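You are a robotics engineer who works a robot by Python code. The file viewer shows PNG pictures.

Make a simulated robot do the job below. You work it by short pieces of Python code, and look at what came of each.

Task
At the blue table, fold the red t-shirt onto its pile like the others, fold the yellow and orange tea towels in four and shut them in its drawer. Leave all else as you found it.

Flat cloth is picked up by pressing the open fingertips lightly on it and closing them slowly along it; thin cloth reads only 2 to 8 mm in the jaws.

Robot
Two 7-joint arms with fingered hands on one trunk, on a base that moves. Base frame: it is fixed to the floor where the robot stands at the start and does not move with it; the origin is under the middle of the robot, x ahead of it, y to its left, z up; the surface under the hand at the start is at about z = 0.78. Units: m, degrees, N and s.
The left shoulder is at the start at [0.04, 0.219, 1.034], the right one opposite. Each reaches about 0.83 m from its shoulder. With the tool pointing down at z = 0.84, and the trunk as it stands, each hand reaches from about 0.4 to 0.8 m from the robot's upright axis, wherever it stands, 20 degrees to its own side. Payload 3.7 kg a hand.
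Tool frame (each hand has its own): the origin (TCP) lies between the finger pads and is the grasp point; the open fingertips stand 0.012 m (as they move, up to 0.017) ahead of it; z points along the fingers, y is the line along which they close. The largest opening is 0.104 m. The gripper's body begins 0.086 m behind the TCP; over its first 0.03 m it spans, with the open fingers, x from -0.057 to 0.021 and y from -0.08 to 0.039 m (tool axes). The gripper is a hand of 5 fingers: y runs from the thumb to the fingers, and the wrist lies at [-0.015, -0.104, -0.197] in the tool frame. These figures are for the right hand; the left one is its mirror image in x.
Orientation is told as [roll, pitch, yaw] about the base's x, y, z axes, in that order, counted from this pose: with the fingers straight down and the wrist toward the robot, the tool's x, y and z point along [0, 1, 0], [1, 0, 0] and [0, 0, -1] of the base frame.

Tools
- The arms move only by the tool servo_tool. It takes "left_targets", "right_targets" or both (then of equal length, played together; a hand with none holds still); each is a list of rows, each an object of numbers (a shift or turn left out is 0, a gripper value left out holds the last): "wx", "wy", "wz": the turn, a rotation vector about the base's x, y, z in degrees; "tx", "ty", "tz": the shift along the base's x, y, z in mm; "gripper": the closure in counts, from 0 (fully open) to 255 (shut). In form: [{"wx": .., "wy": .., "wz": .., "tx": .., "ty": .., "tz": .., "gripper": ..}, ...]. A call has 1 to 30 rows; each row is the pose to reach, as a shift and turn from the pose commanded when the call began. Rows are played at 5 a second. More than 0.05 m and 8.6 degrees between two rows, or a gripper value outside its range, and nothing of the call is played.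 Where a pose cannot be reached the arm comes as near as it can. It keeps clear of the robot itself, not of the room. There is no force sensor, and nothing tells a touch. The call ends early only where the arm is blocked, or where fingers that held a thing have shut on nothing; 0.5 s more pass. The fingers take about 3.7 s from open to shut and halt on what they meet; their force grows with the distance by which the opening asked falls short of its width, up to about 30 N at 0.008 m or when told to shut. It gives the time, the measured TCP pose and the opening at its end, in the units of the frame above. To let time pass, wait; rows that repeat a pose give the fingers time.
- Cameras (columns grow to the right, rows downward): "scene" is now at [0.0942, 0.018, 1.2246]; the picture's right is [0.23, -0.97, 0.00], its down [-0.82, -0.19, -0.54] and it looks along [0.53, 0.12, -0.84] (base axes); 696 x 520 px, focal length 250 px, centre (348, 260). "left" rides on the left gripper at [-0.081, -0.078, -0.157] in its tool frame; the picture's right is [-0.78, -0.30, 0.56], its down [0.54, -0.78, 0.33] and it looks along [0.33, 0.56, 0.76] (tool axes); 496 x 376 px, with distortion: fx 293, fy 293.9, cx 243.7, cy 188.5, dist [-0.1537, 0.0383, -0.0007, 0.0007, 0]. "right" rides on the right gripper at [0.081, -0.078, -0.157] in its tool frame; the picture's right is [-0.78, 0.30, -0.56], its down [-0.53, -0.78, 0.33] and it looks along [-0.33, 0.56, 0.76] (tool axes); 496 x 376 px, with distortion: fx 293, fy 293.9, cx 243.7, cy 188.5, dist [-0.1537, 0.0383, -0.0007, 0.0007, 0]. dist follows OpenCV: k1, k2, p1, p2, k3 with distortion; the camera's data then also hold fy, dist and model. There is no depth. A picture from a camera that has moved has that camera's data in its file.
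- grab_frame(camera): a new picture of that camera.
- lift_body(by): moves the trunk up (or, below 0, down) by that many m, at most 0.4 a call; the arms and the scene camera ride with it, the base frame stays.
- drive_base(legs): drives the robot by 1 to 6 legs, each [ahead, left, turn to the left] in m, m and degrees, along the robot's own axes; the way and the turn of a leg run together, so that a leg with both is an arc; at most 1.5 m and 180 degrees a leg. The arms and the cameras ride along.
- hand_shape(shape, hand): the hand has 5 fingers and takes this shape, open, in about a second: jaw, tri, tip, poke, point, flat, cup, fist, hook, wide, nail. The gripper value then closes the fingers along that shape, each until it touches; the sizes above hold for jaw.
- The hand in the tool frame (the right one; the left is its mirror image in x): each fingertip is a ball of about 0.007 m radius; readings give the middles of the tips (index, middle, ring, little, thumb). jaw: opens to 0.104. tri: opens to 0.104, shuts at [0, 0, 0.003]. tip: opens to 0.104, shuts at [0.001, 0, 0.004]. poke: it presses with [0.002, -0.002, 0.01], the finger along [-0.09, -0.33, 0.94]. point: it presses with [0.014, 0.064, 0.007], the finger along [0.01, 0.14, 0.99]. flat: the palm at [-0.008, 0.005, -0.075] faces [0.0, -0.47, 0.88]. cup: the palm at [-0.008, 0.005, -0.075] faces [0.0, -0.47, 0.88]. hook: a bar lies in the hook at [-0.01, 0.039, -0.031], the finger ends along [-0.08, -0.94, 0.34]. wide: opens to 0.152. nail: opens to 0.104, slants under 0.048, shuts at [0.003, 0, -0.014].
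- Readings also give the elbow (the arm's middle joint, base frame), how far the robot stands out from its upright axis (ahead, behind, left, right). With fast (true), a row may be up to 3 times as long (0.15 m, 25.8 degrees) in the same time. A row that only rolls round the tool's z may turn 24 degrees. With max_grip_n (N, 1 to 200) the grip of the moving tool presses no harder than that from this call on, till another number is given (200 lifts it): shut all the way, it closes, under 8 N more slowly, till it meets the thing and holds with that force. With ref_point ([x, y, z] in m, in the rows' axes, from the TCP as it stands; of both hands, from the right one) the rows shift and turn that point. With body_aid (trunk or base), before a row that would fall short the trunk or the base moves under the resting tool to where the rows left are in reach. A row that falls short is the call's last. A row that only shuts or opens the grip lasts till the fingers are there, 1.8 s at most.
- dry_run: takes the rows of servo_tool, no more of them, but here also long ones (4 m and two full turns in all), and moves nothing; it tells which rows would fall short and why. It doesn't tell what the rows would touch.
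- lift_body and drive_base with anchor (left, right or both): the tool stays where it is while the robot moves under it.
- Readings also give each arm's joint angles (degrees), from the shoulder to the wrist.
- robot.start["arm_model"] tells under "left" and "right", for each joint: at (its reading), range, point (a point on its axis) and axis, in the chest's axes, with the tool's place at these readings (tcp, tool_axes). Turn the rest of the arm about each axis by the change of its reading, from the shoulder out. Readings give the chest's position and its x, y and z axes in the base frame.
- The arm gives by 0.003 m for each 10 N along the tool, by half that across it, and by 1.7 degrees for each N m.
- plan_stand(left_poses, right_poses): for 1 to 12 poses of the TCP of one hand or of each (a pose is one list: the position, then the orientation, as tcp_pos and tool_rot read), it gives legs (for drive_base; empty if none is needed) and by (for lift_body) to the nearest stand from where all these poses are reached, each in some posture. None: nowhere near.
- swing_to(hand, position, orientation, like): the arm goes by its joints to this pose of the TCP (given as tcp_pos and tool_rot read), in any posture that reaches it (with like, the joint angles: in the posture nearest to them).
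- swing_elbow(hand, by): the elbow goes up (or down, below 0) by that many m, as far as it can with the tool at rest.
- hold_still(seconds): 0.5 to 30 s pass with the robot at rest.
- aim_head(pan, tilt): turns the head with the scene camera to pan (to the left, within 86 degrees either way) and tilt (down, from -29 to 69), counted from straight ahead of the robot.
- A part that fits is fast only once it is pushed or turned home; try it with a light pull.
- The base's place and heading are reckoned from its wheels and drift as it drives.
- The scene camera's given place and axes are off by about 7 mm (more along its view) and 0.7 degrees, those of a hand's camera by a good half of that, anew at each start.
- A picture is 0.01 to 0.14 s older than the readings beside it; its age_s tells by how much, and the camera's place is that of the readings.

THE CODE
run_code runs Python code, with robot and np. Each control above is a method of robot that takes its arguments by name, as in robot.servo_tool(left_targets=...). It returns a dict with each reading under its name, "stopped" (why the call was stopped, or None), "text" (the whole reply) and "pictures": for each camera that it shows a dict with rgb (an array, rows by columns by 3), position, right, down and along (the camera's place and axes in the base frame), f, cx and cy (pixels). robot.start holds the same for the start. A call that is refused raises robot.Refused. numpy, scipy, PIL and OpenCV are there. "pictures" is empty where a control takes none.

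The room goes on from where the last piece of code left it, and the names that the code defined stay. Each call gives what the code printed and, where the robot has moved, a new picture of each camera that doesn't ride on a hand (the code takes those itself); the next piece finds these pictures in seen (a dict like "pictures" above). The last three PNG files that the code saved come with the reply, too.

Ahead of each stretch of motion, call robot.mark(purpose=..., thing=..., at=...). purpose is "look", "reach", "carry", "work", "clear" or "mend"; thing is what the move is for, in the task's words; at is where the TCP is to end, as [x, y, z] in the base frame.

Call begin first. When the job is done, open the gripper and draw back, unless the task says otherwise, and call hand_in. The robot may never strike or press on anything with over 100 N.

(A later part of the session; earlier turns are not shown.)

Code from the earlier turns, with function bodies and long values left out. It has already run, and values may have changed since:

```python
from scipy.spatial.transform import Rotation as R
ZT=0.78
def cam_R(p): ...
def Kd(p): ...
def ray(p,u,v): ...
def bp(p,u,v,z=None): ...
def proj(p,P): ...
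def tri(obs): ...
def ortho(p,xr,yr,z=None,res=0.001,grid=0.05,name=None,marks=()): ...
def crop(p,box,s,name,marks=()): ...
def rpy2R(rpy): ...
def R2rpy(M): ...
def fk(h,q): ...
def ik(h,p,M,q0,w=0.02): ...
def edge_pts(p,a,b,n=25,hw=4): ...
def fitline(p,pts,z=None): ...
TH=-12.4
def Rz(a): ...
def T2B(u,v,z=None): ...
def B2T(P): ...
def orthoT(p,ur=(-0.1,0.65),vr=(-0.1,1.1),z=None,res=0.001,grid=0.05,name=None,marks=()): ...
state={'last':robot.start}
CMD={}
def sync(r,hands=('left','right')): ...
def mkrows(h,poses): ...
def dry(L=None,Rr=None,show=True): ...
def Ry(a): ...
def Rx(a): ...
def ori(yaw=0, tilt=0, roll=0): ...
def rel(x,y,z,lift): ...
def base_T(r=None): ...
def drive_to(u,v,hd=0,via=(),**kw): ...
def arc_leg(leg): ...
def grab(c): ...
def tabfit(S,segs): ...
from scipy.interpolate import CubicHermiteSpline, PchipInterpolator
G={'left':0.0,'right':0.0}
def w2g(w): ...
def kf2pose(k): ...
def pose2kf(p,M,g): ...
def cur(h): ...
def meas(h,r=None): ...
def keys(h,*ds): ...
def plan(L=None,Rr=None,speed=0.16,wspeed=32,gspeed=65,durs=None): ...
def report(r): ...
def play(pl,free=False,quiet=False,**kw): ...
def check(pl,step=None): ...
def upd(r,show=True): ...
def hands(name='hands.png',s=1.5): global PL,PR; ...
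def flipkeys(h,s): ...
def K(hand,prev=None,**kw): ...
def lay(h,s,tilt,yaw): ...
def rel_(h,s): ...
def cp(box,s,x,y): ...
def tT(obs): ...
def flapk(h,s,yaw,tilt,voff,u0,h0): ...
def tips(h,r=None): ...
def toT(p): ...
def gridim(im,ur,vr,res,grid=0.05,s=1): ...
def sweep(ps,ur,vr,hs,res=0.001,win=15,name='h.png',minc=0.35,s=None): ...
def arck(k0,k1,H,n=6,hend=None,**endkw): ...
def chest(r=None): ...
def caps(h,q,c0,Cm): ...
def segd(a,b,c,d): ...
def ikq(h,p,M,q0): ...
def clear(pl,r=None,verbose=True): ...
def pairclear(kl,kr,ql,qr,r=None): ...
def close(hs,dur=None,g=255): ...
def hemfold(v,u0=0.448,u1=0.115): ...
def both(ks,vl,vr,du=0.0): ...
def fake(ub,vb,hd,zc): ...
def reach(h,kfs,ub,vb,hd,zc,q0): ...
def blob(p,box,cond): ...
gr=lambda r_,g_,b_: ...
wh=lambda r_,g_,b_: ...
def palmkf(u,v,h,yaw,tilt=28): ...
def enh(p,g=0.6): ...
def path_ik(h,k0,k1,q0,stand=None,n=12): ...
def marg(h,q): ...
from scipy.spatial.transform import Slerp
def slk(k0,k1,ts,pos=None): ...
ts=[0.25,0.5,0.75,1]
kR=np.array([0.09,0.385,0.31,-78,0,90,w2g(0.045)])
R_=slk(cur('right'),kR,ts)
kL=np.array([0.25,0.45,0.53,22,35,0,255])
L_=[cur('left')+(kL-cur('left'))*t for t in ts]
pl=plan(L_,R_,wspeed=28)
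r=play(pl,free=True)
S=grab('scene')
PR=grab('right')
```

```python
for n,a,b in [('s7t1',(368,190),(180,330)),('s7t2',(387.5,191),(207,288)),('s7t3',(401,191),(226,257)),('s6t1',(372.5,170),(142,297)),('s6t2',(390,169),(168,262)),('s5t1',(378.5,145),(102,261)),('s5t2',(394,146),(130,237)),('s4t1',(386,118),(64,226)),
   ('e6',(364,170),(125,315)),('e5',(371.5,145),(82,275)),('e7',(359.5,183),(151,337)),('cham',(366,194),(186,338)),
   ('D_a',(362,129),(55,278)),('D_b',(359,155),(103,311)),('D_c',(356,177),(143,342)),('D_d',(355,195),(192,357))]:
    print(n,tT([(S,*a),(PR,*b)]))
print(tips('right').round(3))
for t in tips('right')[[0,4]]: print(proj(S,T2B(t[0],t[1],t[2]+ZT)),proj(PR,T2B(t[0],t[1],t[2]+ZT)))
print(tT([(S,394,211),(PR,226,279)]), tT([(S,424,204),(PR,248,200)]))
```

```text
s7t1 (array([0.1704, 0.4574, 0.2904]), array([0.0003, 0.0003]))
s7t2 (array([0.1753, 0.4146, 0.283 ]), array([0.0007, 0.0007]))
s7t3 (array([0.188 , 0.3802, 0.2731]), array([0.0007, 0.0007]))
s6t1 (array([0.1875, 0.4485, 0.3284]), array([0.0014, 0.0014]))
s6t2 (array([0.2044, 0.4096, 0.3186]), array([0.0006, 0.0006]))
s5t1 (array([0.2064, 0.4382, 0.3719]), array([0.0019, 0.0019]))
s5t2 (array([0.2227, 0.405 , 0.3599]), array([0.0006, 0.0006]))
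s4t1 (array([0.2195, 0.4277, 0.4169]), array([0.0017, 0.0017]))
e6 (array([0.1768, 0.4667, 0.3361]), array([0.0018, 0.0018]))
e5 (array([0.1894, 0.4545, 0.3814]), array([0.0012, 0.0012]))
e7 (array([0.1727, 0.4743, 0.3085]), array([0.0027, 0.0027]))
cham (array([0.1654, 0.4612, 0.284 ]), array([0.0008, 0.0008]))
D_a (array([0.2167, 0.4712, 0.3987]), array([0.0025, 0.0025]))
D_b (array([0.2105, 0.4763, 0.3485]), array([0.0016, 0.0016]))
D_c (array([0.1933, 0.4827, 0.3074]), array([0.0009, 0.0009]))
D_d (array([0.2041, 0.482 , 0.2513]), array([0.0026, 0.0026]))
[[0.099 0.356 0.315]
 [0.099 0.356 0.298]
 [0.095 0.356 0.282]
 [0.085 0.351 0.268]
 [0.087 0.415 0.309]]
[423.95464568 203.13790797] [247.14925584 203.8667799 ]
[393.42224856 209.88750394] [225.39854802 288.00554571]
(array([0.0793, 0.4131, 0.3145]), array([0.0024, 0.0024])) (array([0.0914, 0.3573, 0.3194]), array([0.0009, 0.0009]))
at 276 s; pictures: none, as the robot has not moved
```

```python
from scipy.spatial.transform import RotationSpline
def poseP(p,M,g):  # table-frame position (u,v,h), table-frame rotation
    return (T2B(p[0],p[1],ZT+p[2]), Rz(TH)@M, g)
def oriZ(phi,psi,rho): # heading, pitch up, roll about z (0: fingers up, + fingers to the right)
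    return ori(phi,90+psi,0)@Rz(rho)
def curP(h): return (CMD[h][0],CMD[h][1],G[h])
def planP(L=None,Rr=None,speed=0.16,wspeed=32,gspeed=65,durs=None):
    ks={h:[curP(h)]+[ (kf2pose(x) if isinstance(x,np.ndarray) else x) for x in k] for h,k in (('left',L),('right',Rr)) if k is not None}
    n=len(next(iter(ks.values())))-1; sp=np.broadcast_to(speed,n)
    if durs is None:
        durs=[max([0.2]+[max(np.linalg.norm(k[i][0]-k[i+1][0])/sp[i],np.degrees(R.from_matrix(k[i][1]@k[i+1][1].T).magnitude())/wspeed,abs(k[i][2]-k[i+1][2])/gspeed) for k in ks.values()]) for i in range(n)]
    durs=np.array(durs,float)
    for it in range(40):
        T=np.r_[0,np.cumsum(durs)]; N=max(1,int(np.ceil(T[-1]/0.2-1e-6))); ts=np.linspace(0,T[-1],N+1); out={}; ok=True
        for h,k in ks.items():
            qs=R.from_matrix([x[1] for x in k]).as_quat()
            for i in range(1,len(qs)):
                if qs[i]@qs[i-1]<0: qs[i]*=-1
            X=np.array([np.r_[B2T(x[0]),q,x[2]] for x,q in zip(k,qs)])
            dv=PchipInterpolator(T,X).derivative()(T) if n>1 else np.zeros_like(X)
            dv[0]=0.5*(X[1]-X[0])/durs[0]; dv[-1]=0.3*(X[-1]-X[-2])/durs[-1]
            kk=CubicHermiteSpline(T,X,dv)(ts); ps=[(T2B(*x[:3]),R.from_quat(x[3:7]).as_matrix(),x[7]) for x in kk]
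            for a,b in zip(ps[:-1],ps[1:]):
                if np.linalg.norm(a[0]-b[0])>0.048 or np.degrees(R.from_matrix(a[1]@b[1].T).magnitude())>8.3: ok=False
            out[h]=ps[1:]
        if ok: return out
        durs=durs*1.06
    raise RuntimeError
def qpath(pl,h,r=None,every=4):
    r=r or state['last']; c0,Cm=chest(r); q=np.array(r[h+'_joint angles'])
    for i,p in enumerate(pl[h]):
        q,e=ikq(h,Cm.T@(p[0]-c0),Cm.T@p[1],q)
        if i%every==every-1 or i==len(pl[h])-1: print(h,i,q.round(0),round(e,4),B2T(c0+Cm@fk(h,q)[2][3]).round(2))
Mg=oriZ(8,26,14); print(Mg.round(2))
Pg=np.array([0.184,0.449,0.298])
pre=Pg-0.065*Mg[:,2]
pl=planP(None,[poseP(pre,Mg,w2g(0.05))]); check(pl); clear(pl); 
pl2=planP(None,[poseP(pre,Mg,w2g(0.05)),poseP(Pg,Mg,w2g(0.05))]); check(pl2); clear(pl2); qpath(pl2,'right')
```

```text
[[-0.24 -0.39  0.89]
 [ 0.95 -0.3   0.13]
 [ 0.22  0.87  0.44]]
14 rows (step 1 ): ['every row is in reach']
arm-arm (np.float64(0.141), (0, 'Lfore', 'Rcam')) table (np.float64(0.025), (13, 'Rwrist')) ikerr 0.0002
17 rows (step 1 ): ['every row is in reach']
arm-arm (np.float64(0.141), (0, 'Lfore', 'Rcam')) table (np.float64(0.025), (13, 'Rwrist')) ikerr 0.0002
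right 3 [  6.   8. -47. 116.  91.  75. -33.] 0.0 [-0.28  0.25  0.91]
right 7 [ 12.  13. -52.  97.  68.  79. -28.] 0.0 [-0.25  0.23  0.92]
right 11 [ 19.  14. -56.  82.  53.  83. -29.] 0.0002 [-0.22  0.22  0.93]
right 15 [ 27.  11. -55.  72.  52.  82. -28.] 0.0 [-0.18  0.24  0.95]
right 16 [ 30.   9. -54.  68.  53.  81. -27.] 0.0 [-0.16  0.25  0.96]
at 276 s; pictures: scene
```

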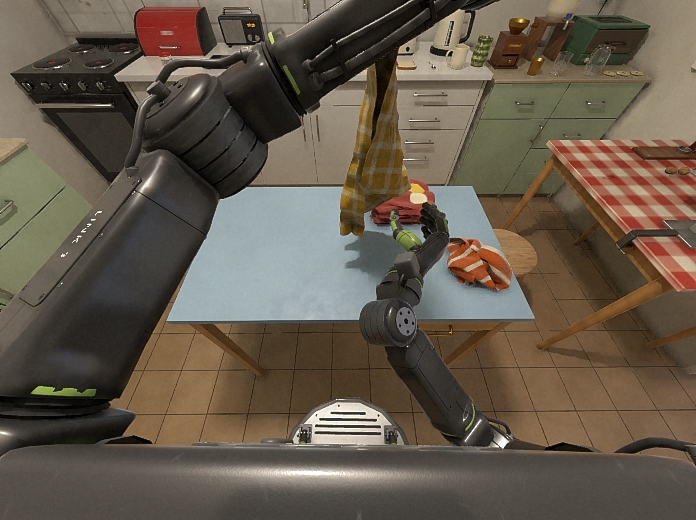

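```python
Mg=oriZ(8,22,14); pre=Pg-0.058*Mg[:,2]
pl=planP(None,[poseP(pre,Mg,w2g(0.05))]); ok=check(pl); c=clear(pl)
PRa,Sa=PR,S
if ok and c[1]>0.03:
    r=play(pl,free=True); PR=grab('right'); S=grab('scene'); crop(enh(PR,0.55),(60,60,400,376),3,'c2.png'); crop(enh(S,0.6),(335,130,430,250),8,'c1.png')
```

```text
13 rows (step 1 ): ['every row is in reach']
arm-arm (np.float64(0.14), (0, 'Lfore', 'Rcam')) table (np.float64(0.039), (12, 'Rwrist')) ikerr 0.0003
["right joints allow a turn about the tool's z of: [170.0, -280.0]"]
t=278.9 stopped=None
 left: uvh=[0.25   0.4486 0.53  ] ytr=[21.8 35.2 -0.1] w=0.0020 err_mm=[ 0.1 -0.4  0. ] elbow=[-0.03  0.64  1.29] q=[ 101  -11  -66   62   13 -104   68]
 right: uvh=[0.131  0.4412 0.2766] ytr=[-138.    64.2  148.8] w=0.0487 err_mm=[ 0.3 -0.3  0.3] elbow=[-0.2   0.21  0.95] q=[ 24  17 -61  83  58  81 -36]
at 279 s; pictures: scene, c2.png, c1.png
```

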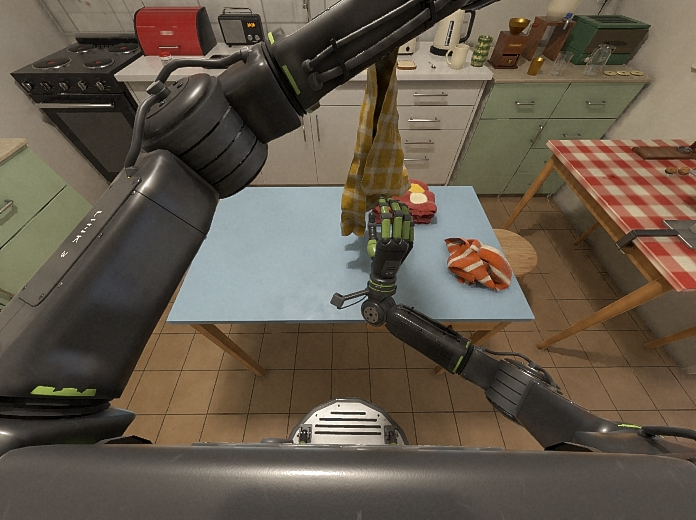

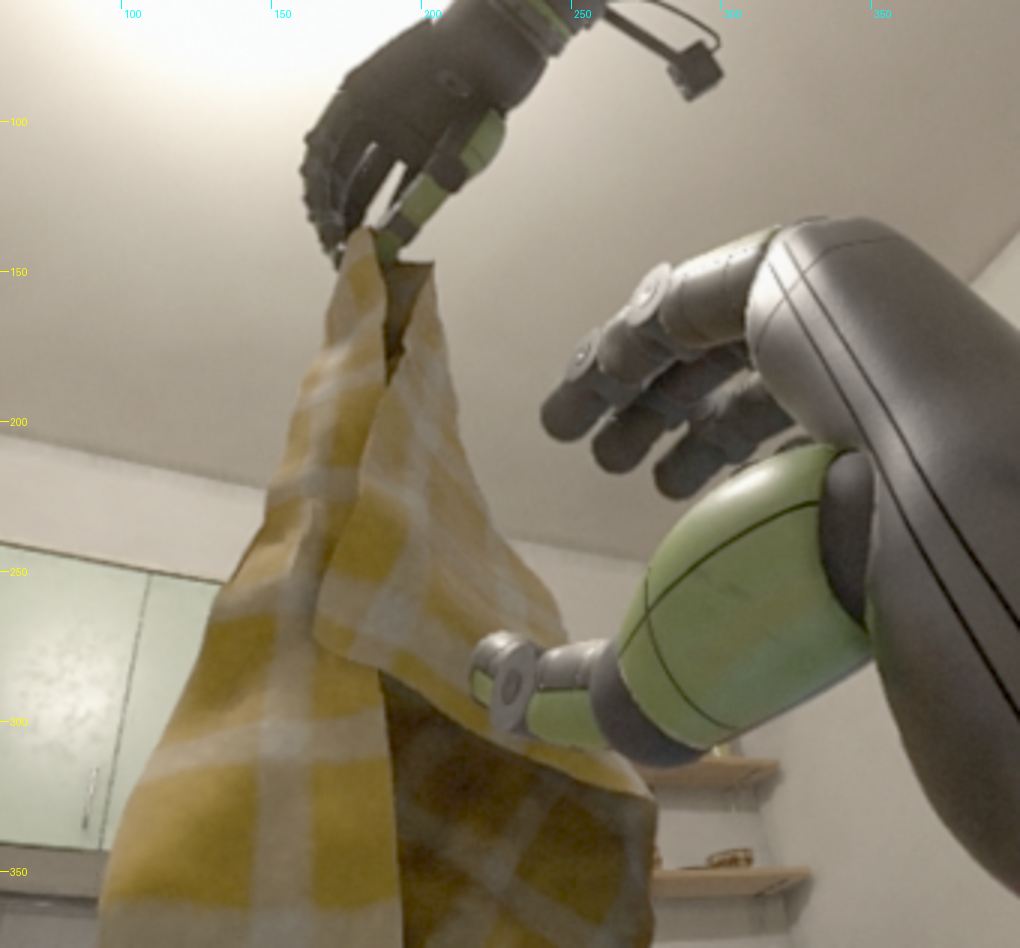

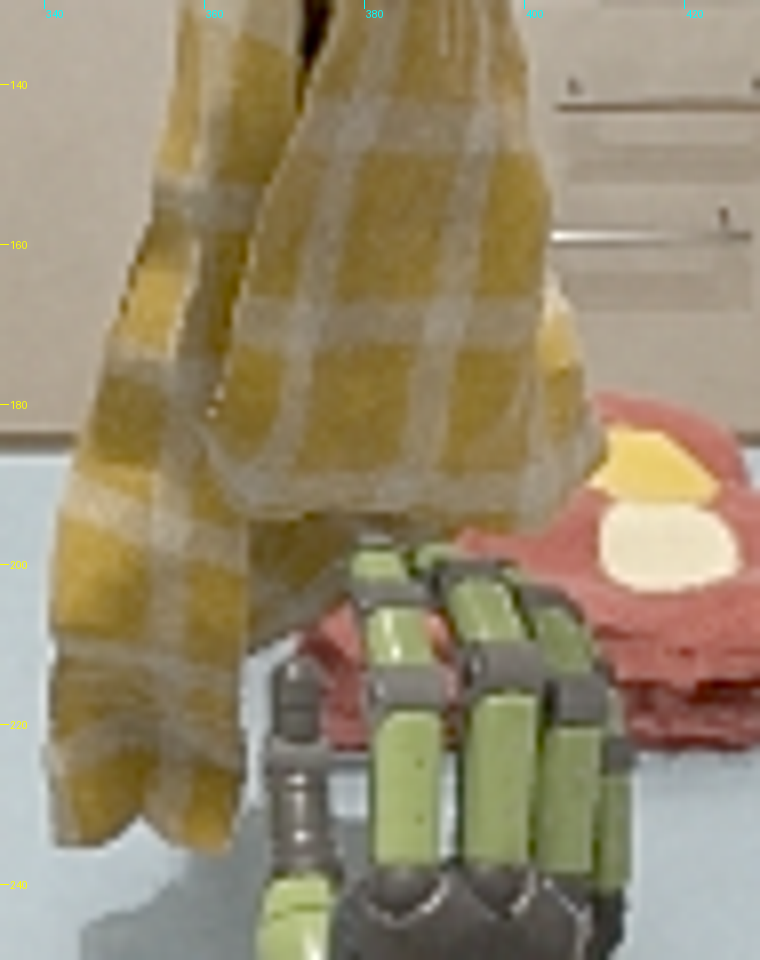

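```python
crop(enh(PR,0.6),(140,190,290,340),7,'c2.png')
for n,a,b,c in [('corner',(358.5,183),(165,273),(151,337)),('s7t1',(368,190),(188,268),(180,330)),('s6t1',(372.5,170),(196,227),(142,297)),('s6t2',(390,169),(229,259),(168,262)),('edge_t1',(367,194),(185,282),(186,338))]:
    print(n,tT([(S,*a),(PR,*b)]),tT([(PRa,*c),(PR,*b)]))
print(tips('right').round(3))
```

```text
corner (array([0.1984, 0.4759, 0.2874]), array([0.0011, 0.0011])) (array([0.2111, 0.4751, 0.2962]), array([0.0035, 0.0035]))
s7t1 (array([0.1801, 0.459 , 0.2836]), array([0.0026, 0.0026])) (array([0.1837, 0.4596, 0.2856]), array([0.001, 0.001]))
s6t1 (array([0.186 , 0.4513, 0.3294]), array([0.0016, 0.0016])) (array([0.1877, 0.4498, 0.3299]), array([0.0027, 0.0027]))
s6t2 (array([0.2077, 0.4111, 0.3171]), array([0.0016, 0.0016])) (array([0.2098, 0.4102, 0.3181]), array([0.0016, 0.0016]))
edge_t1 (array([0.1808, 0.4607, 0.272 ]), array([0.0028, 0.0028])) (array([0.1861, 0.4626, 0.2753]), array([0.0006, 0.0006]))
[[0.123 0.439 0.307]
 [0.127 0.422 0.304]
 [0.128 0.406 0.298]
 [0.118 0.391 0.294]
 [0.143 0.451 0.249]]
at 279 s; pictures: c2.png
```

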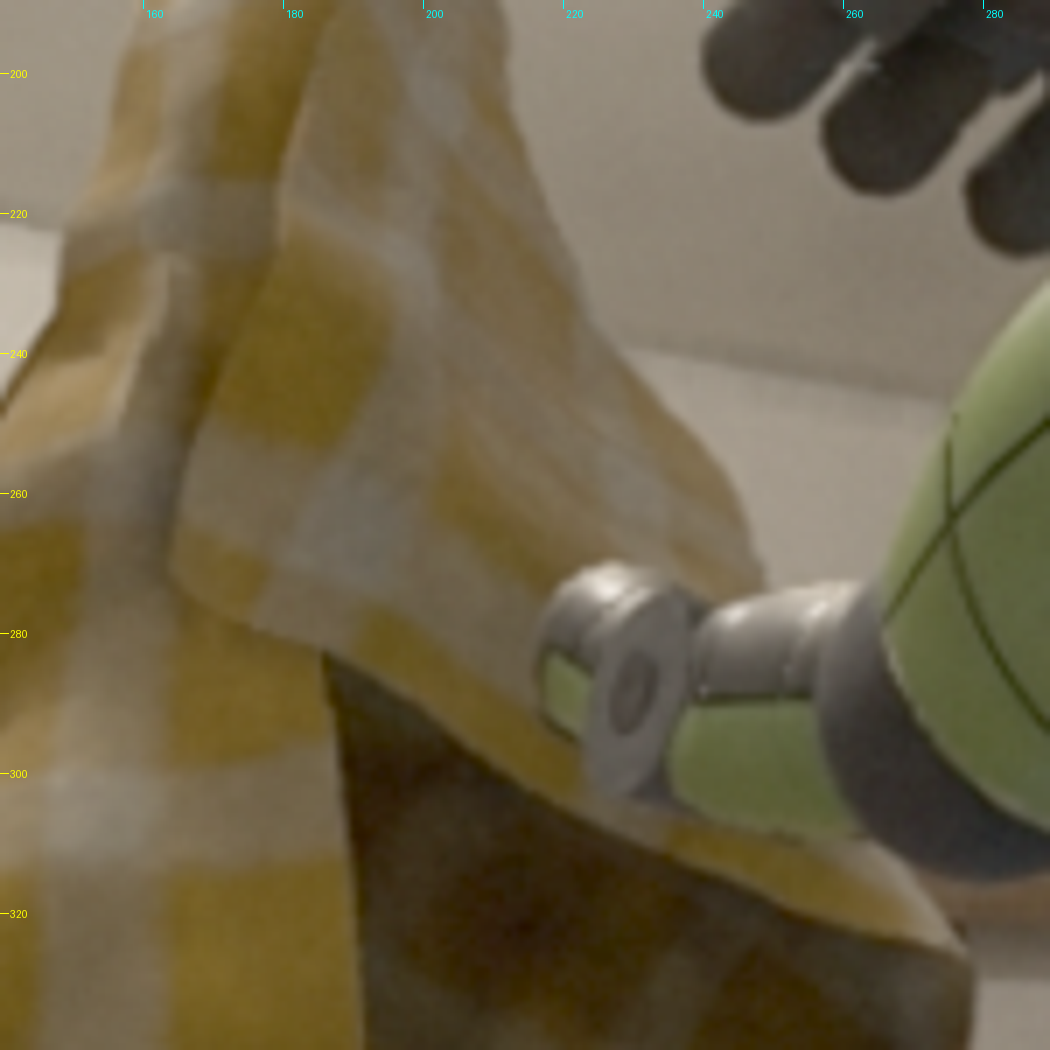

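```python
g0=w2g(0.05)
W=[poseP((0.183,0.439,0.2836),Mg,g0),poseP((0.192,0.439,0.312),Mg,g0)]
pl=planP(None,W,speed=[0.07,0.05]); r=play(pl)
print(tips('right').round(3))
PR=grab('right'); S=grab('scene'); crop(enh(PR,0.55),(120,130,340,350),4,'c2.png'); crop(enh(S,0.6),(335,130,430,250),8,'c1.png')
```

```text
["right joints allow a turn about the tool's z of: [160.0, -290.0]"]
t=280.7 stopped=None
 left: uvh=[0.25   0.4486 0.53  ] ytr=[21.8 35.2 -0.1] w=0.0020 err_mm=[ 0.1 -0.3  0. ] elbow=[-0.03  0.64  1.29] q=[ 101  -11  -66   62   13 -104   68]
 right: uvh=[0.1919 0.439  0.3126] ytr=[-139.    64.1  150. ] w=0.0487 err_mm=[-0.1 -0.   0.6] elbow=[-0.16  0.22  0.97] q=[ 32  14 -58  77  61  77 -33]
[[0.184 0.437 0.343]
 [0.188 0.42  0.34 ]
 [0.189 0.404 0.334]
 [0.179 0.388 0.33 ]
 [0.204 0.449 0.285]]
at 281 s; pictures: scene, c2.png, c1.png
```

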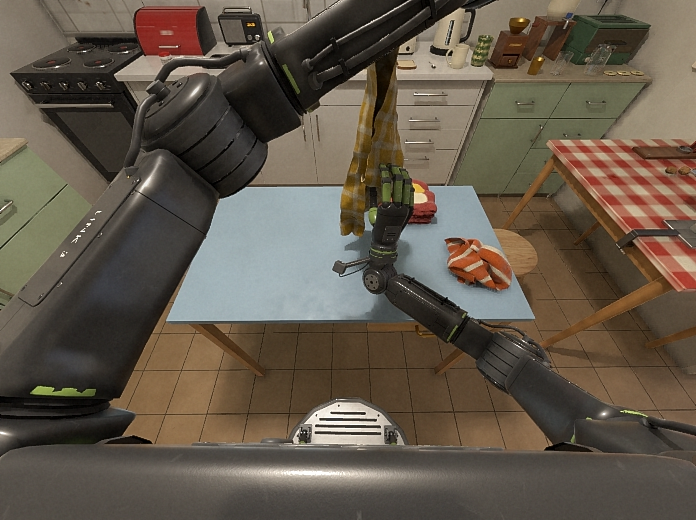

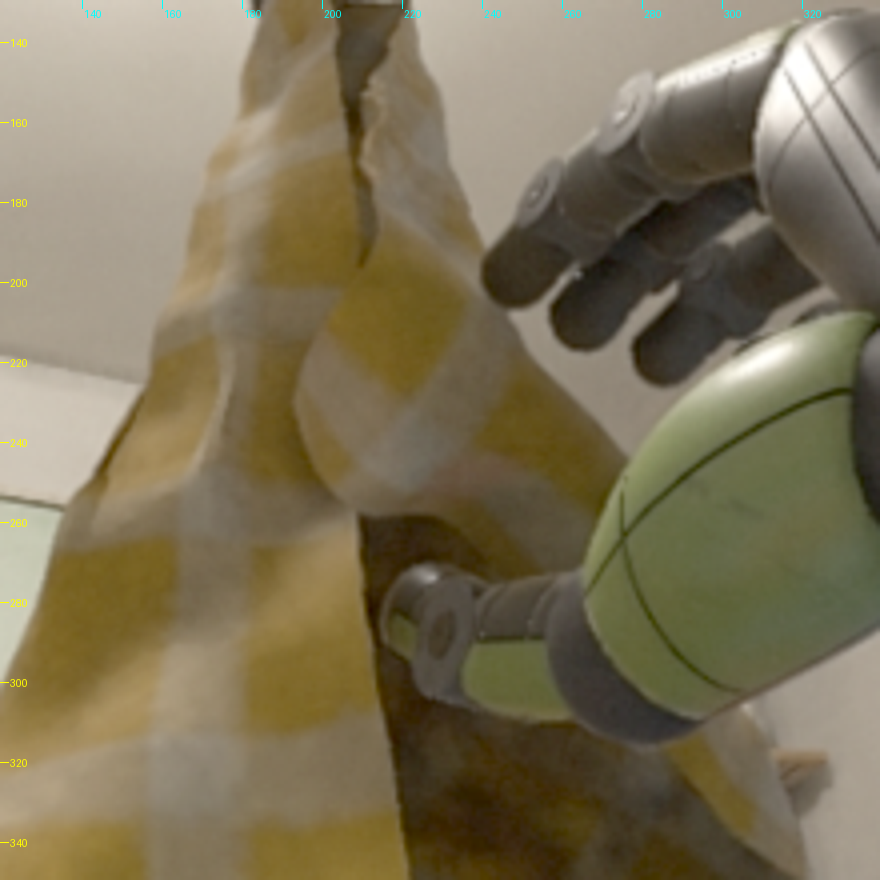

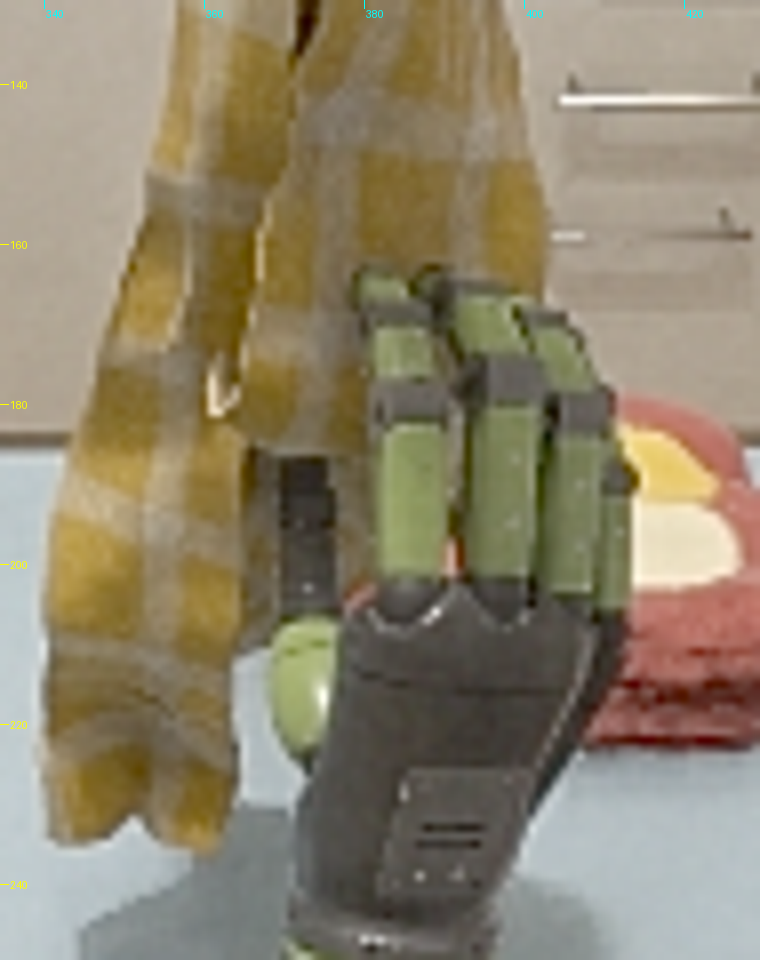

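```python
robot.mark(purpose='mend',thing='second corner of the yellow tea towel',at=T2B(0.21,0.44,ZT+0.30).round(3).tolist())
W=[poseP((0.186,0.439,0.288),Mg,g0),poseP((0.198,0.439,0.279),Mg,g0)]
pl=planP(None,W,speed=[0.06,0.05]); clear(pl); r=play(pl)
print(tips('right').round(3))
PRb=PR
PR=grab('right'); S=grab('scene'); crop(enh(PR,0.55),(120,130,340,350),4,'c2.png'); crop(enh(S,0.6),(335,130,430,250),8,'c1.png')
```

```text
arm-arm (np.float64(0.173), (0, 'Lthumb', 'Rfingers')) table (np.float64(0.043), (3, 'Rwrist')) ikerr 0.0003
["right joints allow a turn about the tool's z of: [170.0, -300.0]"]
t=282.4 stopped=None
 left: uvh=[0.2503 0.4488 0.5298] ytr=[21.8 35.2 -0.1] w=0.0020 err_mm=[ 0.3 -0.1 -0.2] elbow=[-0.03  0.64  1.29] q=[ 101  -11  -66   62   13 -104   68]
 right: uvh=[0.1977 0.4392 0.2789] ytr=[-139.   64.  150.] w=0.0487 err_mm=[-0.3  0.2 -0.1] elbow=[-0.16  0.24  0.96] q=[ 32  12 -59  68  59  81 -27]
[[0.189 0.437 0.31 ]
 [0.193 0.42  0.306]
 [0.194 0.404 0.301]
 [0.185 0.389 0.296]
 [0.21  0.449 0.251]]
at 284 s; pictures: scene, c2.png, c1.png
```

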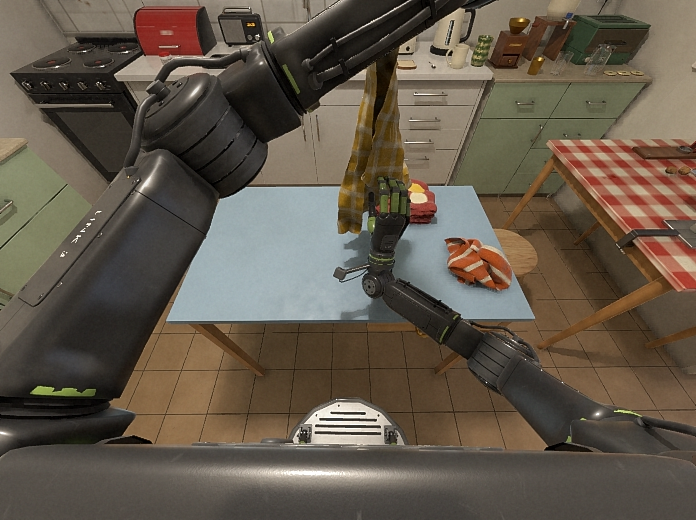

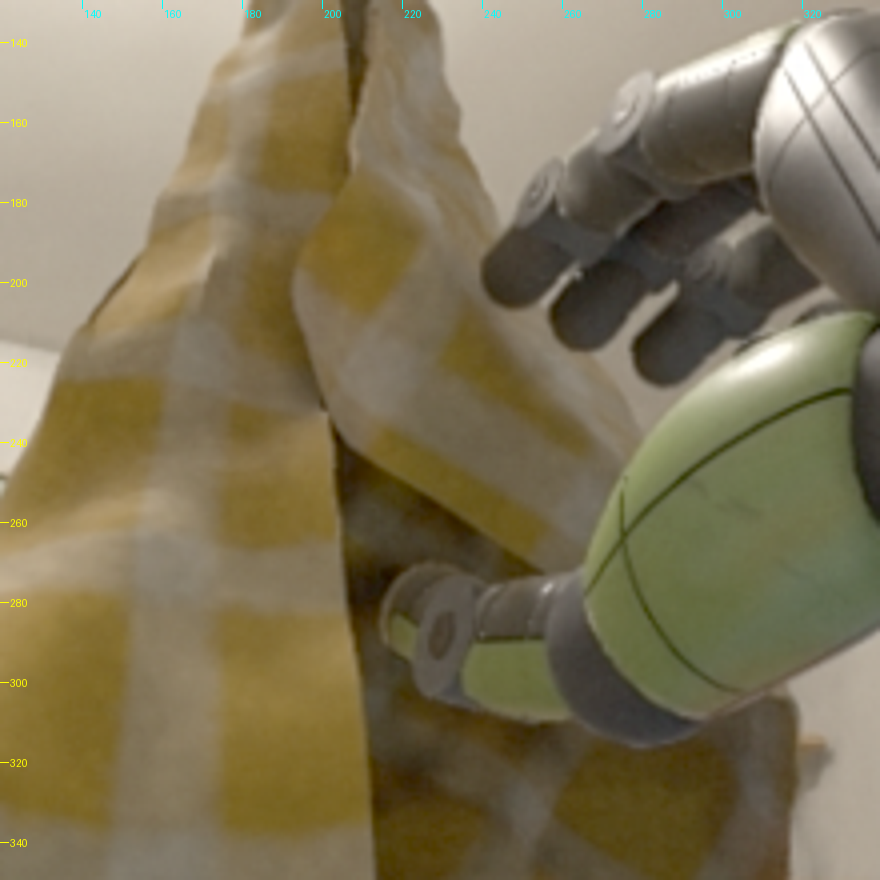

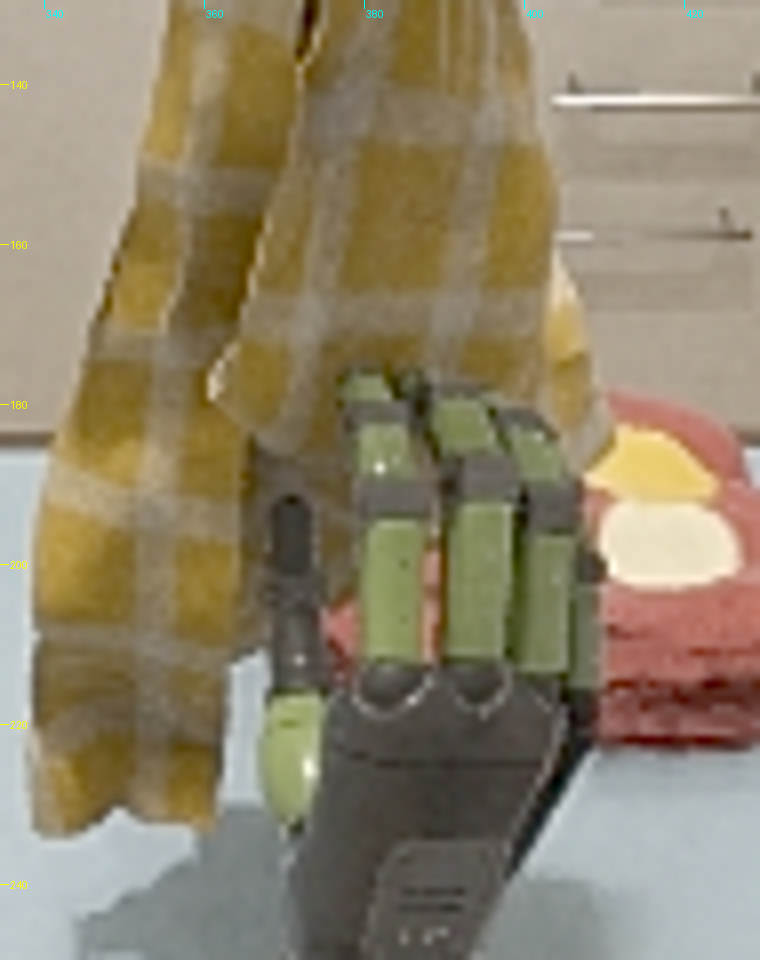

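```python
for n,a,b in [('s7t1',(370,184),(213,224)),('edge_t1',(369,186.5),(208,241)),('s6t1',(373.5,169),(225,190))]:
    print(n,tT([(S,*a),(PR,*b)]))
# where the scene ray of the hem silhouette meets the PR rays of the hem
for b in [(208,241),(220,249),(235,258),(250,269)]:
    best=min(((tT([(S,x,y),(PR,*b)])[1].max(),x,y) for x,y in [(367,185),(369,186.5),(371,187),(373,187.5),(375,188),(377,188),(380,188.5),(383,189)]))
    print(b,best,tT([(S,best[1],best[2]),(PR,*b)])[0])
print(Mg.round(3))
```

```text
s7t1 (array([0.1949, 0.4553, 0.2882]), array([0.0038, 0.0038]))
edge_t1 (array([0.1998, 0.4569, 0.2778]), array([0.0042, 0.0042]))
s6t1 (array([0.1959, 0.4473, 0.3242]), array([0.0006, 0.0006]))
(208, 241) (np.float64(0.0015), 367, 185) [0.2019 0.4589 0.2794]
(220, 249) (np.float64(0.0), 369, 186.5) [0.2018 0.4526 0.2748]
(235, 258) (np.float64(0.0005), 373, 187.5) [0.203  0.4426 0.2707]
(250, 269) (np.float64(0.0014), 377, 188) [0.206  0.4319 0.2663]
[[-0.225 -0.326  0.918]
 [ 0.948 -0.29   0.129]
 [ 0.224  0.9    0.375]]
at 284 s; pictures: none, as the robot has not moved
```

```python
def atThumb(T,M,w): return poseP(np.array(T)+(w/2+0.007)*M[:,1]-0.002*M[:,2],M,w2g(w))
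M2=oriZ(8,26,14)
W=[atThumb((0.214,0.448,0.249),M2,0.08),atThumb((0.228,0.447,0.252),M2,0.085),atThumb((0.218,0.448,0.270),M2,0.08),atThumb((0.194,0.451,0.290),M2,0.06)]
pl=planP(None,W,speed=0.05,gspeed=55); clear(pl); r=play(pl)
print(tips('right').round(3))
PR=grab('right'); S=grab('scene'); crop(enh(PR,0.55),(120,130,340,350),4,'c2.png'); crop(enh(S,0.6),(335,130,430,250),8,'c1.png')
```

```text
arm-arm (np.float64(0.16), (14, 'Lthumb', 'Rfingers')) table (np.float64(0.042), (3, 'Rwrist')) ikerr 0.0002
["right joints allow a turn about the tool's z of: [170.0, -290.0]"]
t=287.4 stopped=None
 left: uvh=[0.25   0.4486 0.53  ] ytr=[21.8 35.2 -0.1] w=0.0020 err_mm=[ 0.1 -0.3  0. ] elbow=[-0.03  0.64  1.29] q=[ 101  -11  -66   63   13 -104   68]
 right: uvh=[0.1781 0.4392 0.3206] ytr=[-143.    60.7  154.1] w=0.0426 err_mm=[ 0.3 -0.5 -0.8] elbow=[-0.16  0.22  0.97] q=[ 32  14 -59  76  59  80 -32]
[[0.169 0.437 0.349]
 [0.172 0.42  0.346]
 [0.173 0.405 0.341]
 [0.165 0.389 0.333]
 [0.188 0.447 0.303]]
at 288 s; pictures: scene, c2.png, c1.png
```

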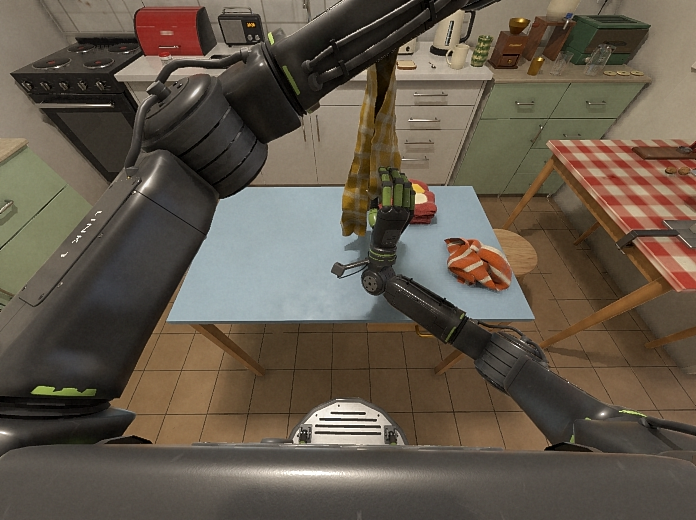

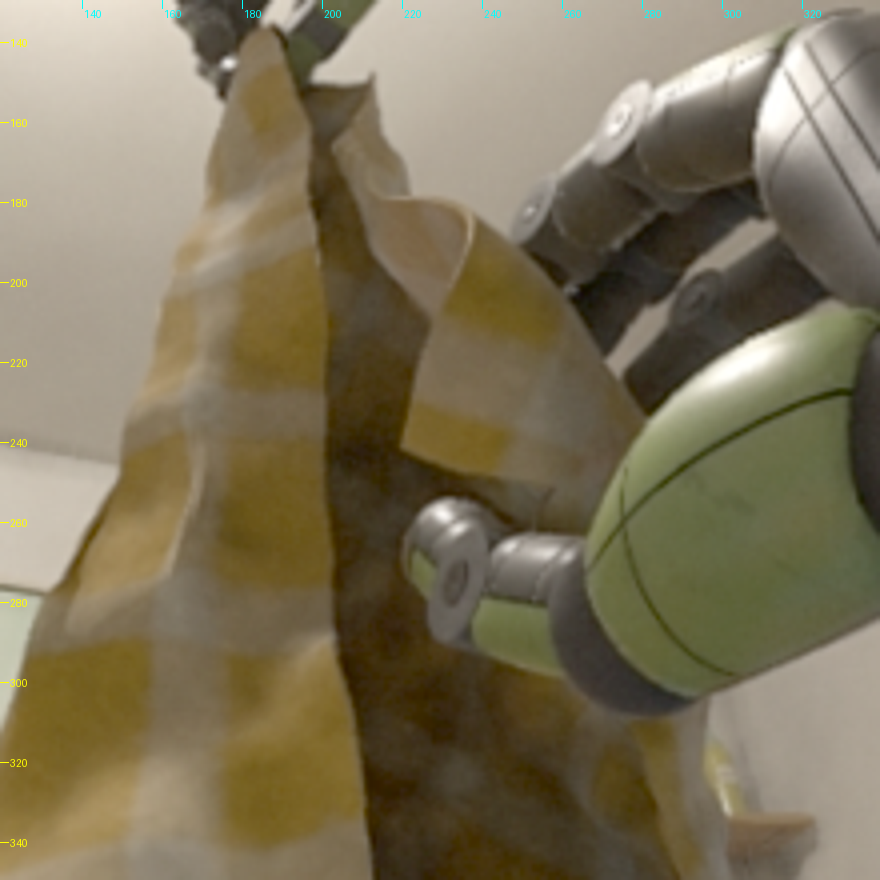

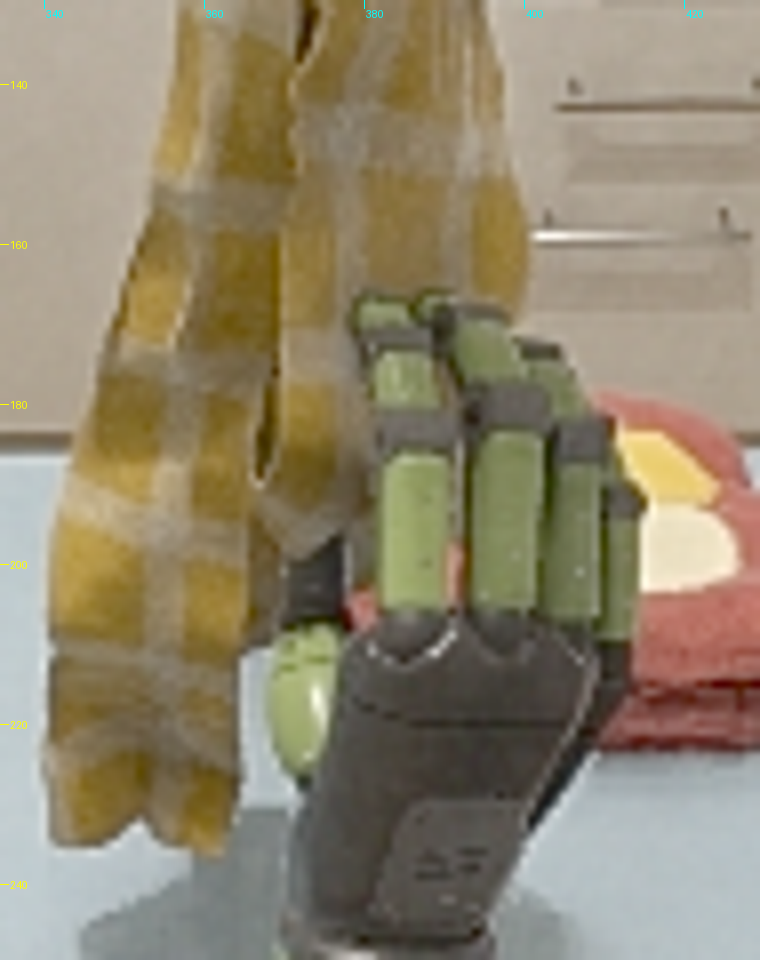

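```python
print(state['last']['right_fingertips'],G)
robot.mark(purpose='reach',thing='second corner of the yellow tea towel',at=T2B(0.18,0.45,ZT+0.30).round(3).tolist())
W=[atThumb((0.184,0.451,0.293),M2,0.03),atThumb((0.182,0.452,0.294),M2,0.0),atThumb((0.182,0.452,0.294),M2,0.0)]
pl=planP(None,W,durs=[1.2,1.4,0.2]); r=play(pl)
print(np.round(np.array(r['right_fingertips'])*1000,1).tolist())
PR=grab('right'); S=grab('scene'); crop(enh(PR,0.55),(120,130,340,350),4,'c2.png'); crop(enh(S,0.6),(335,130,430,250),8,'c1.png')
```

```text
[[0.0062, 0.0288, 0.0039], [-0.0113, 0.0308, 0.0031], [-0.0266, 0.0293, 0.0002], [-0.0417, 0.031, -0.0126], [0.0009, -0.0212, 0.0019]] {'left': 255.0, 'right': 107.88461538461539}
["right joints allow a turn about the tool's z of: [170.0, -300.0]"]
t=291.8 stopped=None
 left: uvh=[0.25   0.449  0.5292] ytr=[21.7 35.2 -0.1] w=0.0017 err_mm=[ 0.1  0.  -0.8] elbow=[-0.03  0.64  1.29] q=[ 101  -11  -66   63   13 -104   68]
 right: uvh=[0.1775 0.4492 0.2994] ytr=[-143.    60.6  154. ] w=0.0075 err_mm=[-0.  -0.5  0.2] elbow=[-0.16  0.24  0.96] q=[ 32  11 -59  71  57  83 -30]
[[1.1, 13.6, 4.1], [-11.9, 5.9, 0.3], [-28.0, 7.7, 0.2], [-43.7, 8.6, -12.2], [0.3, 7.3, -4.5]]
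at 293 s; pictures: scene, c2.png, c1.png
```

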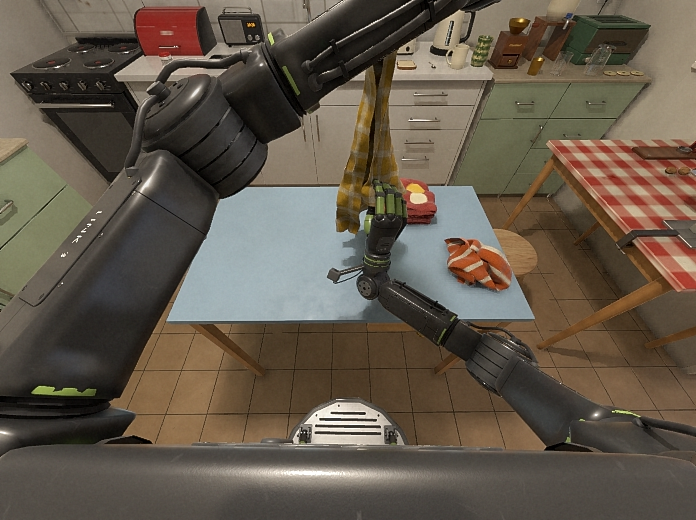

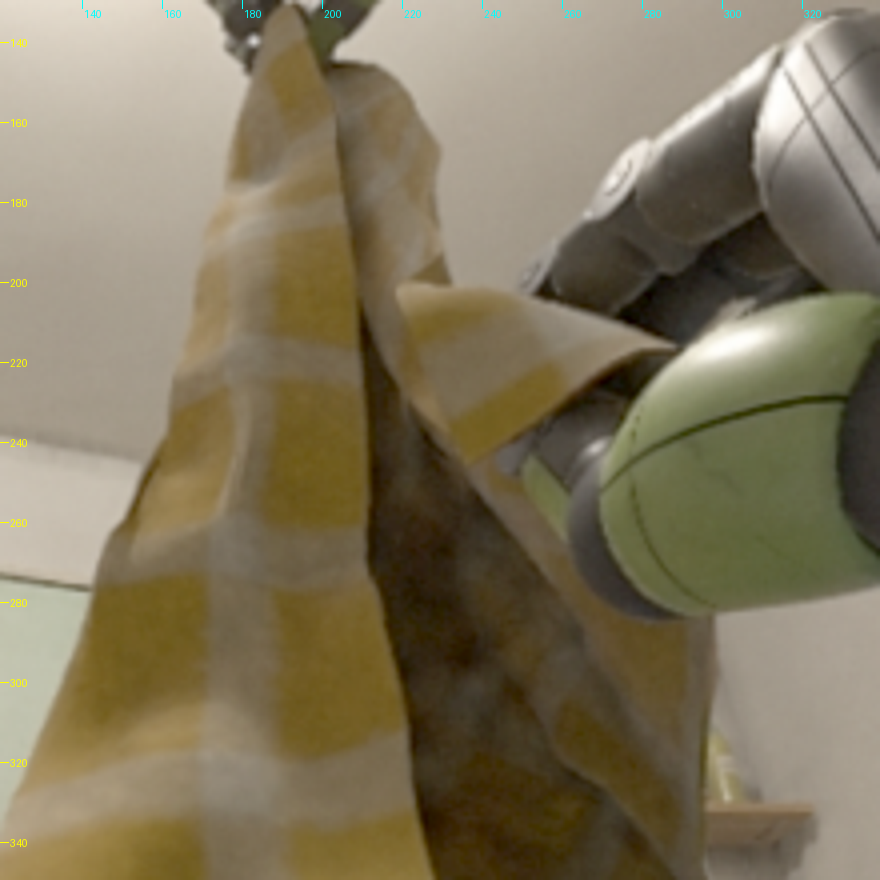

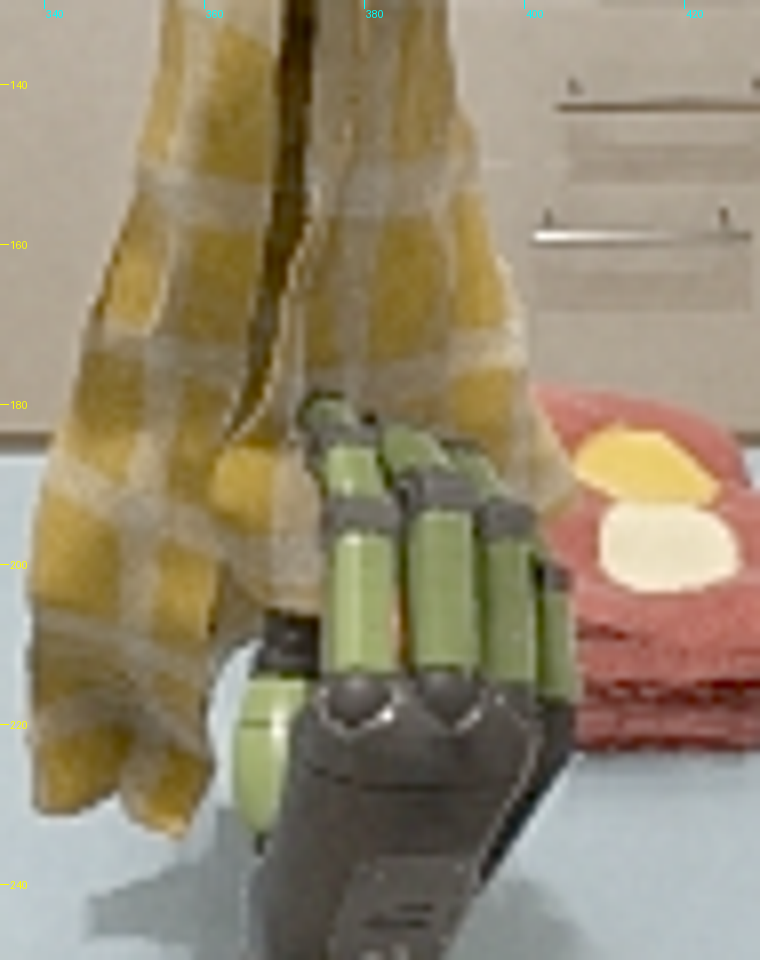

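```python
def midP(a,b,t,p=None):
    M=Slerp([0,1],R.from_matrix([a[1],b[1]]))(t).as_matrix()
    return (a[0]+(b[0]-a[0])*t if p is None else T2B(p[0],p[1],ZT+p[2]),M,a[2]+(b[2]-a[2])*t)
fL=kf2pose(np.array([0.13,0.615,0.48,-45,35,0,255])); fR=kf2pose(np.array([0.13,0.385,0.48,-10,0,72,255]))
L_=[midP(curP('left'),fL,0.5,(0.20,0.535,0.51)),fL]; R_=[midP(curP('right'),fR,0.5,(0.10,0.395,0.365)),fR]
pl=planP(L_,R_,wspeed=30); ok=check(pl); clear(pl); qpath(pl,'left'); qpath(pl,'right')
print([round(float(np.linalg.norm(a[0]-b[0])),3) for a,b in zip(pl['left'],pl['right'])])
```

```text
19 rows (step 1 ): ['right hand would fall short: row 16, 17, 18 (row 16: joint 3, 5 at its end (1 is at the shoulder); short by 0.009 m and 3.0 degrees; another posture of the arm reaches the last pose; with body_aid the robot looks for a place from which the rows are in reach)']
arm-arm (np.float64(0.167), (3, 'Lthumb', 'Rfingers')) table (np.float64(0.063), (0, 'Rwrist')) ikerr 0.0404
left 3 [  96.    2.  -63.   84.   17. -102.   64.] 0.0 [-0.01  0.71  1.27]
left 7 [ 89.  18. -56. 102.  27. -93.  56.] 0.0 [-0.02  0.8   1.23]
left 11 [ 83.  31. -48. 113.  42. -80.  45.] 0.0 [-0.05  0.87  1.2 ]
left 15 [ 74.  45. -39. 117.  64. -66.  27.] 0.0 [-0.09  0.93  1.18]
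left 18 [ 71.  49. -35. 116.  76. -61.  16.] 0.0 [-0.12  0.95  1.17]
right 3 [ 22.  24. -56. 102.  74.  64. -38.] 0.0 [-0.21  0.17  0.95]
right 7 [ 16.  37. -46. 131. 114.  51. -54.] 0.0 [-0.25  0.1   0.98]
right 11 [ 29.  51. -40. 140. 163.  50. -58.] 0.0 [-0.22  0.05  1.05]
right 15 [ 147.   56. -147.  130.  164.   25.   19.] 0.0256 [-0.22  0.03  1.37]
right 18 [ 150.   55. -147.  120.  164.    3.   31.] 0.0059 [-0.22  0.03  1.38]
[0.238, 0.234, 0.231, 0.229, 0.227, 0.227, 0.228, 0.228, 0.226, 0.223, 0.218, 0.213, 0.21, 0.21, 0.211, 0.216, 0.221, 0.226, 0.23]
at 296 s; pictures: scene
```

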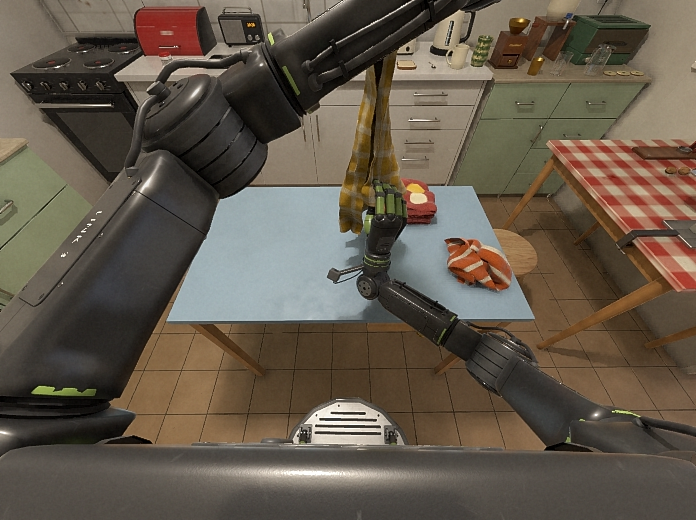

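```python
def jpath(h,q1,n,g=None,r=None):
    r=r or state['last']; c0,Cm=chest(r); q0=np.array(r[h+'_joint angles']); out=[]
    p0,M0=fk(h,q0)[:2]; dp=CMD[h][0]-(c0+Cm@p0); dR=R.from_matrix(CMD[h][1]@(Cm@M0).T).as_rotvec()
    for t in np.linspace(0,1,n+1)[1:]:
        p,M=fk(h,q0+(q1-q0)*t)[:2]
        out.append((c0+Cm@p+dp*(1-t),R.from_rotvec(dR*(1-t)).as_matrix()@Cm@M,G[h] if g is None else G[h]+(g-G[h])*t))
    return out
def ikP(h,P,q0,r=None):
    r=r or state['last']; c0,Cm=chest(r); q=np.array(q0,float)
    for _ in range(3): q,e=ikq(h,Cm.T@(P[0]-c0),Cm.T@P[1],q)
    return q,e
fR=kf2pose(np.array([0.15,0.385,0.47,-10,8,72,255])); fL=kf2pose(np.array([0.15,0.615,0.47,-45,35,0,255]))
q1,e=ikP('right',fR,[45,50,-45,120,40,-50,30]); print(q1.round(0),e)
R_=jpath('right',q1,5)
L_=[midP(curP('left'),fL,t) for t in (0.12,0.33,0.58,0.82,1)]
for a,b in zip(L_,R_):
    print((B2T(b[0])-[0,0,ZT]).round(3),'z',(Rz(-TH)@b[1][:,2]).round(2),'y',(Rz(-TH)@b[1][:,1]).round(2),round(np.linalg.norm(a[0]-b[0]),3))
```

```text
[ 49.  47. -23. 118.  66. -51.  82.] 6.616872035605669e-06
[0.224 0.455 0.347] z [0.82 0.49 0.29] y [-0.08 -0.4   0.91] 0.177
[0.238 0.453 0.393] z [0.63 0.76 0.13] y [ 0.28 -0.38  0.88] 0.129
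[0.225 0.443 0.433] z [ 0.42  0.91 -0.03] y [ 0.62 -0.26  0.74] 0.124
[0.192 0.421 0.46 ] z [ 0.25  0.95 -0.18] y [ 0.87 -0.14  0.48] 0.167
[0.15  0.385 0.47 ] z [ 0.21  0.93 -0.31] y [ 0.98 -0.17  0.14] 0.23
at 296 s; pictures: none, as the robot has not moved
```

```python
Rj=R_
ps=[(0.185,0.43,0.335),(0.19,0.41,0.378),(0.182,0.398,0.418),(0.167,0.39,0.452),(0.15,0.385,0.47)]
R_=[(T2B(p[0],p[1],ZT+p[2]),b[1],255) for p,b in zip(ps,Rj)]
L_=[midP(curP('left'),fL,t) for t in (0.2,0.42,0.65,0.85,1)]
pl=planP(L_,R_,wspeed=30); ok=check(pl); clear(pl); qpath(pl,'right',every=2)
print([round(float(np.linalg.norm(a[0]-b[0])),3) for a,b in zip(pl['left'],pl['right'])])
```

```text
20 rows (step 1 ): ['every row is in reach']
arm-arm (np.float64(0.128), (6, 'Lthumb', 'Rfingers')) table (np.float64(0.063), (0, 'Rwrist')) ikerr 0.0003
right 1 [ 32.  18. -60.  79.  61.  75. -24.] 0.0 [-0.16  0.2   0.97]
right 3 [ 35.  26. -61.  87.  66.  65. -14.] 0.0 [-0.16  0.16  0.99]
right 5 [ 37.  34. -61.  94.  72.  56.  -6.] 0.0 [-0.16  0.12  1.01]
right 7 [ 41.  40. -61.  99.  77.  47.   4.] 0.0 [-0.16  0.09  1.04]
right 9 [ 46.  46. -62. 103.  81.  37.  14.] 0.0 [-0.16  0.07  1.07]
right 11 [ 50.  52. -61. 107.  86.  26.  23.] 0.0 [-0.17  0.04  1.1 ]
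right 13 [ 55.  56. -60. 110.  97.  15.  27.] 0.0001 [-0.17  0.03  1.12]
right 15 [ 71.  62. -72. 113. 125.   8.  16.] 0.0001 [-0.18  0.01  1.18]
right 17 [ 109.   65. -109.  116.  155.    8.    8.] 0.0 [-0.19  0.    1.27]
right 19 [ 138.   58. -137.  118.  164.    8.   18.] 0.0002 [-0.2   0.02  1.34]
[0.234, 0.223, 0.211, 0.2, 0.19, 0.182, 0.175, 0.17, 0.167, 0.167, 0.168, 0.172, 0.177, 0.183, 0.191, 0.199, 0.207, 0.217, 0.225, 0.23]
at 297 s; pictures: scene
```

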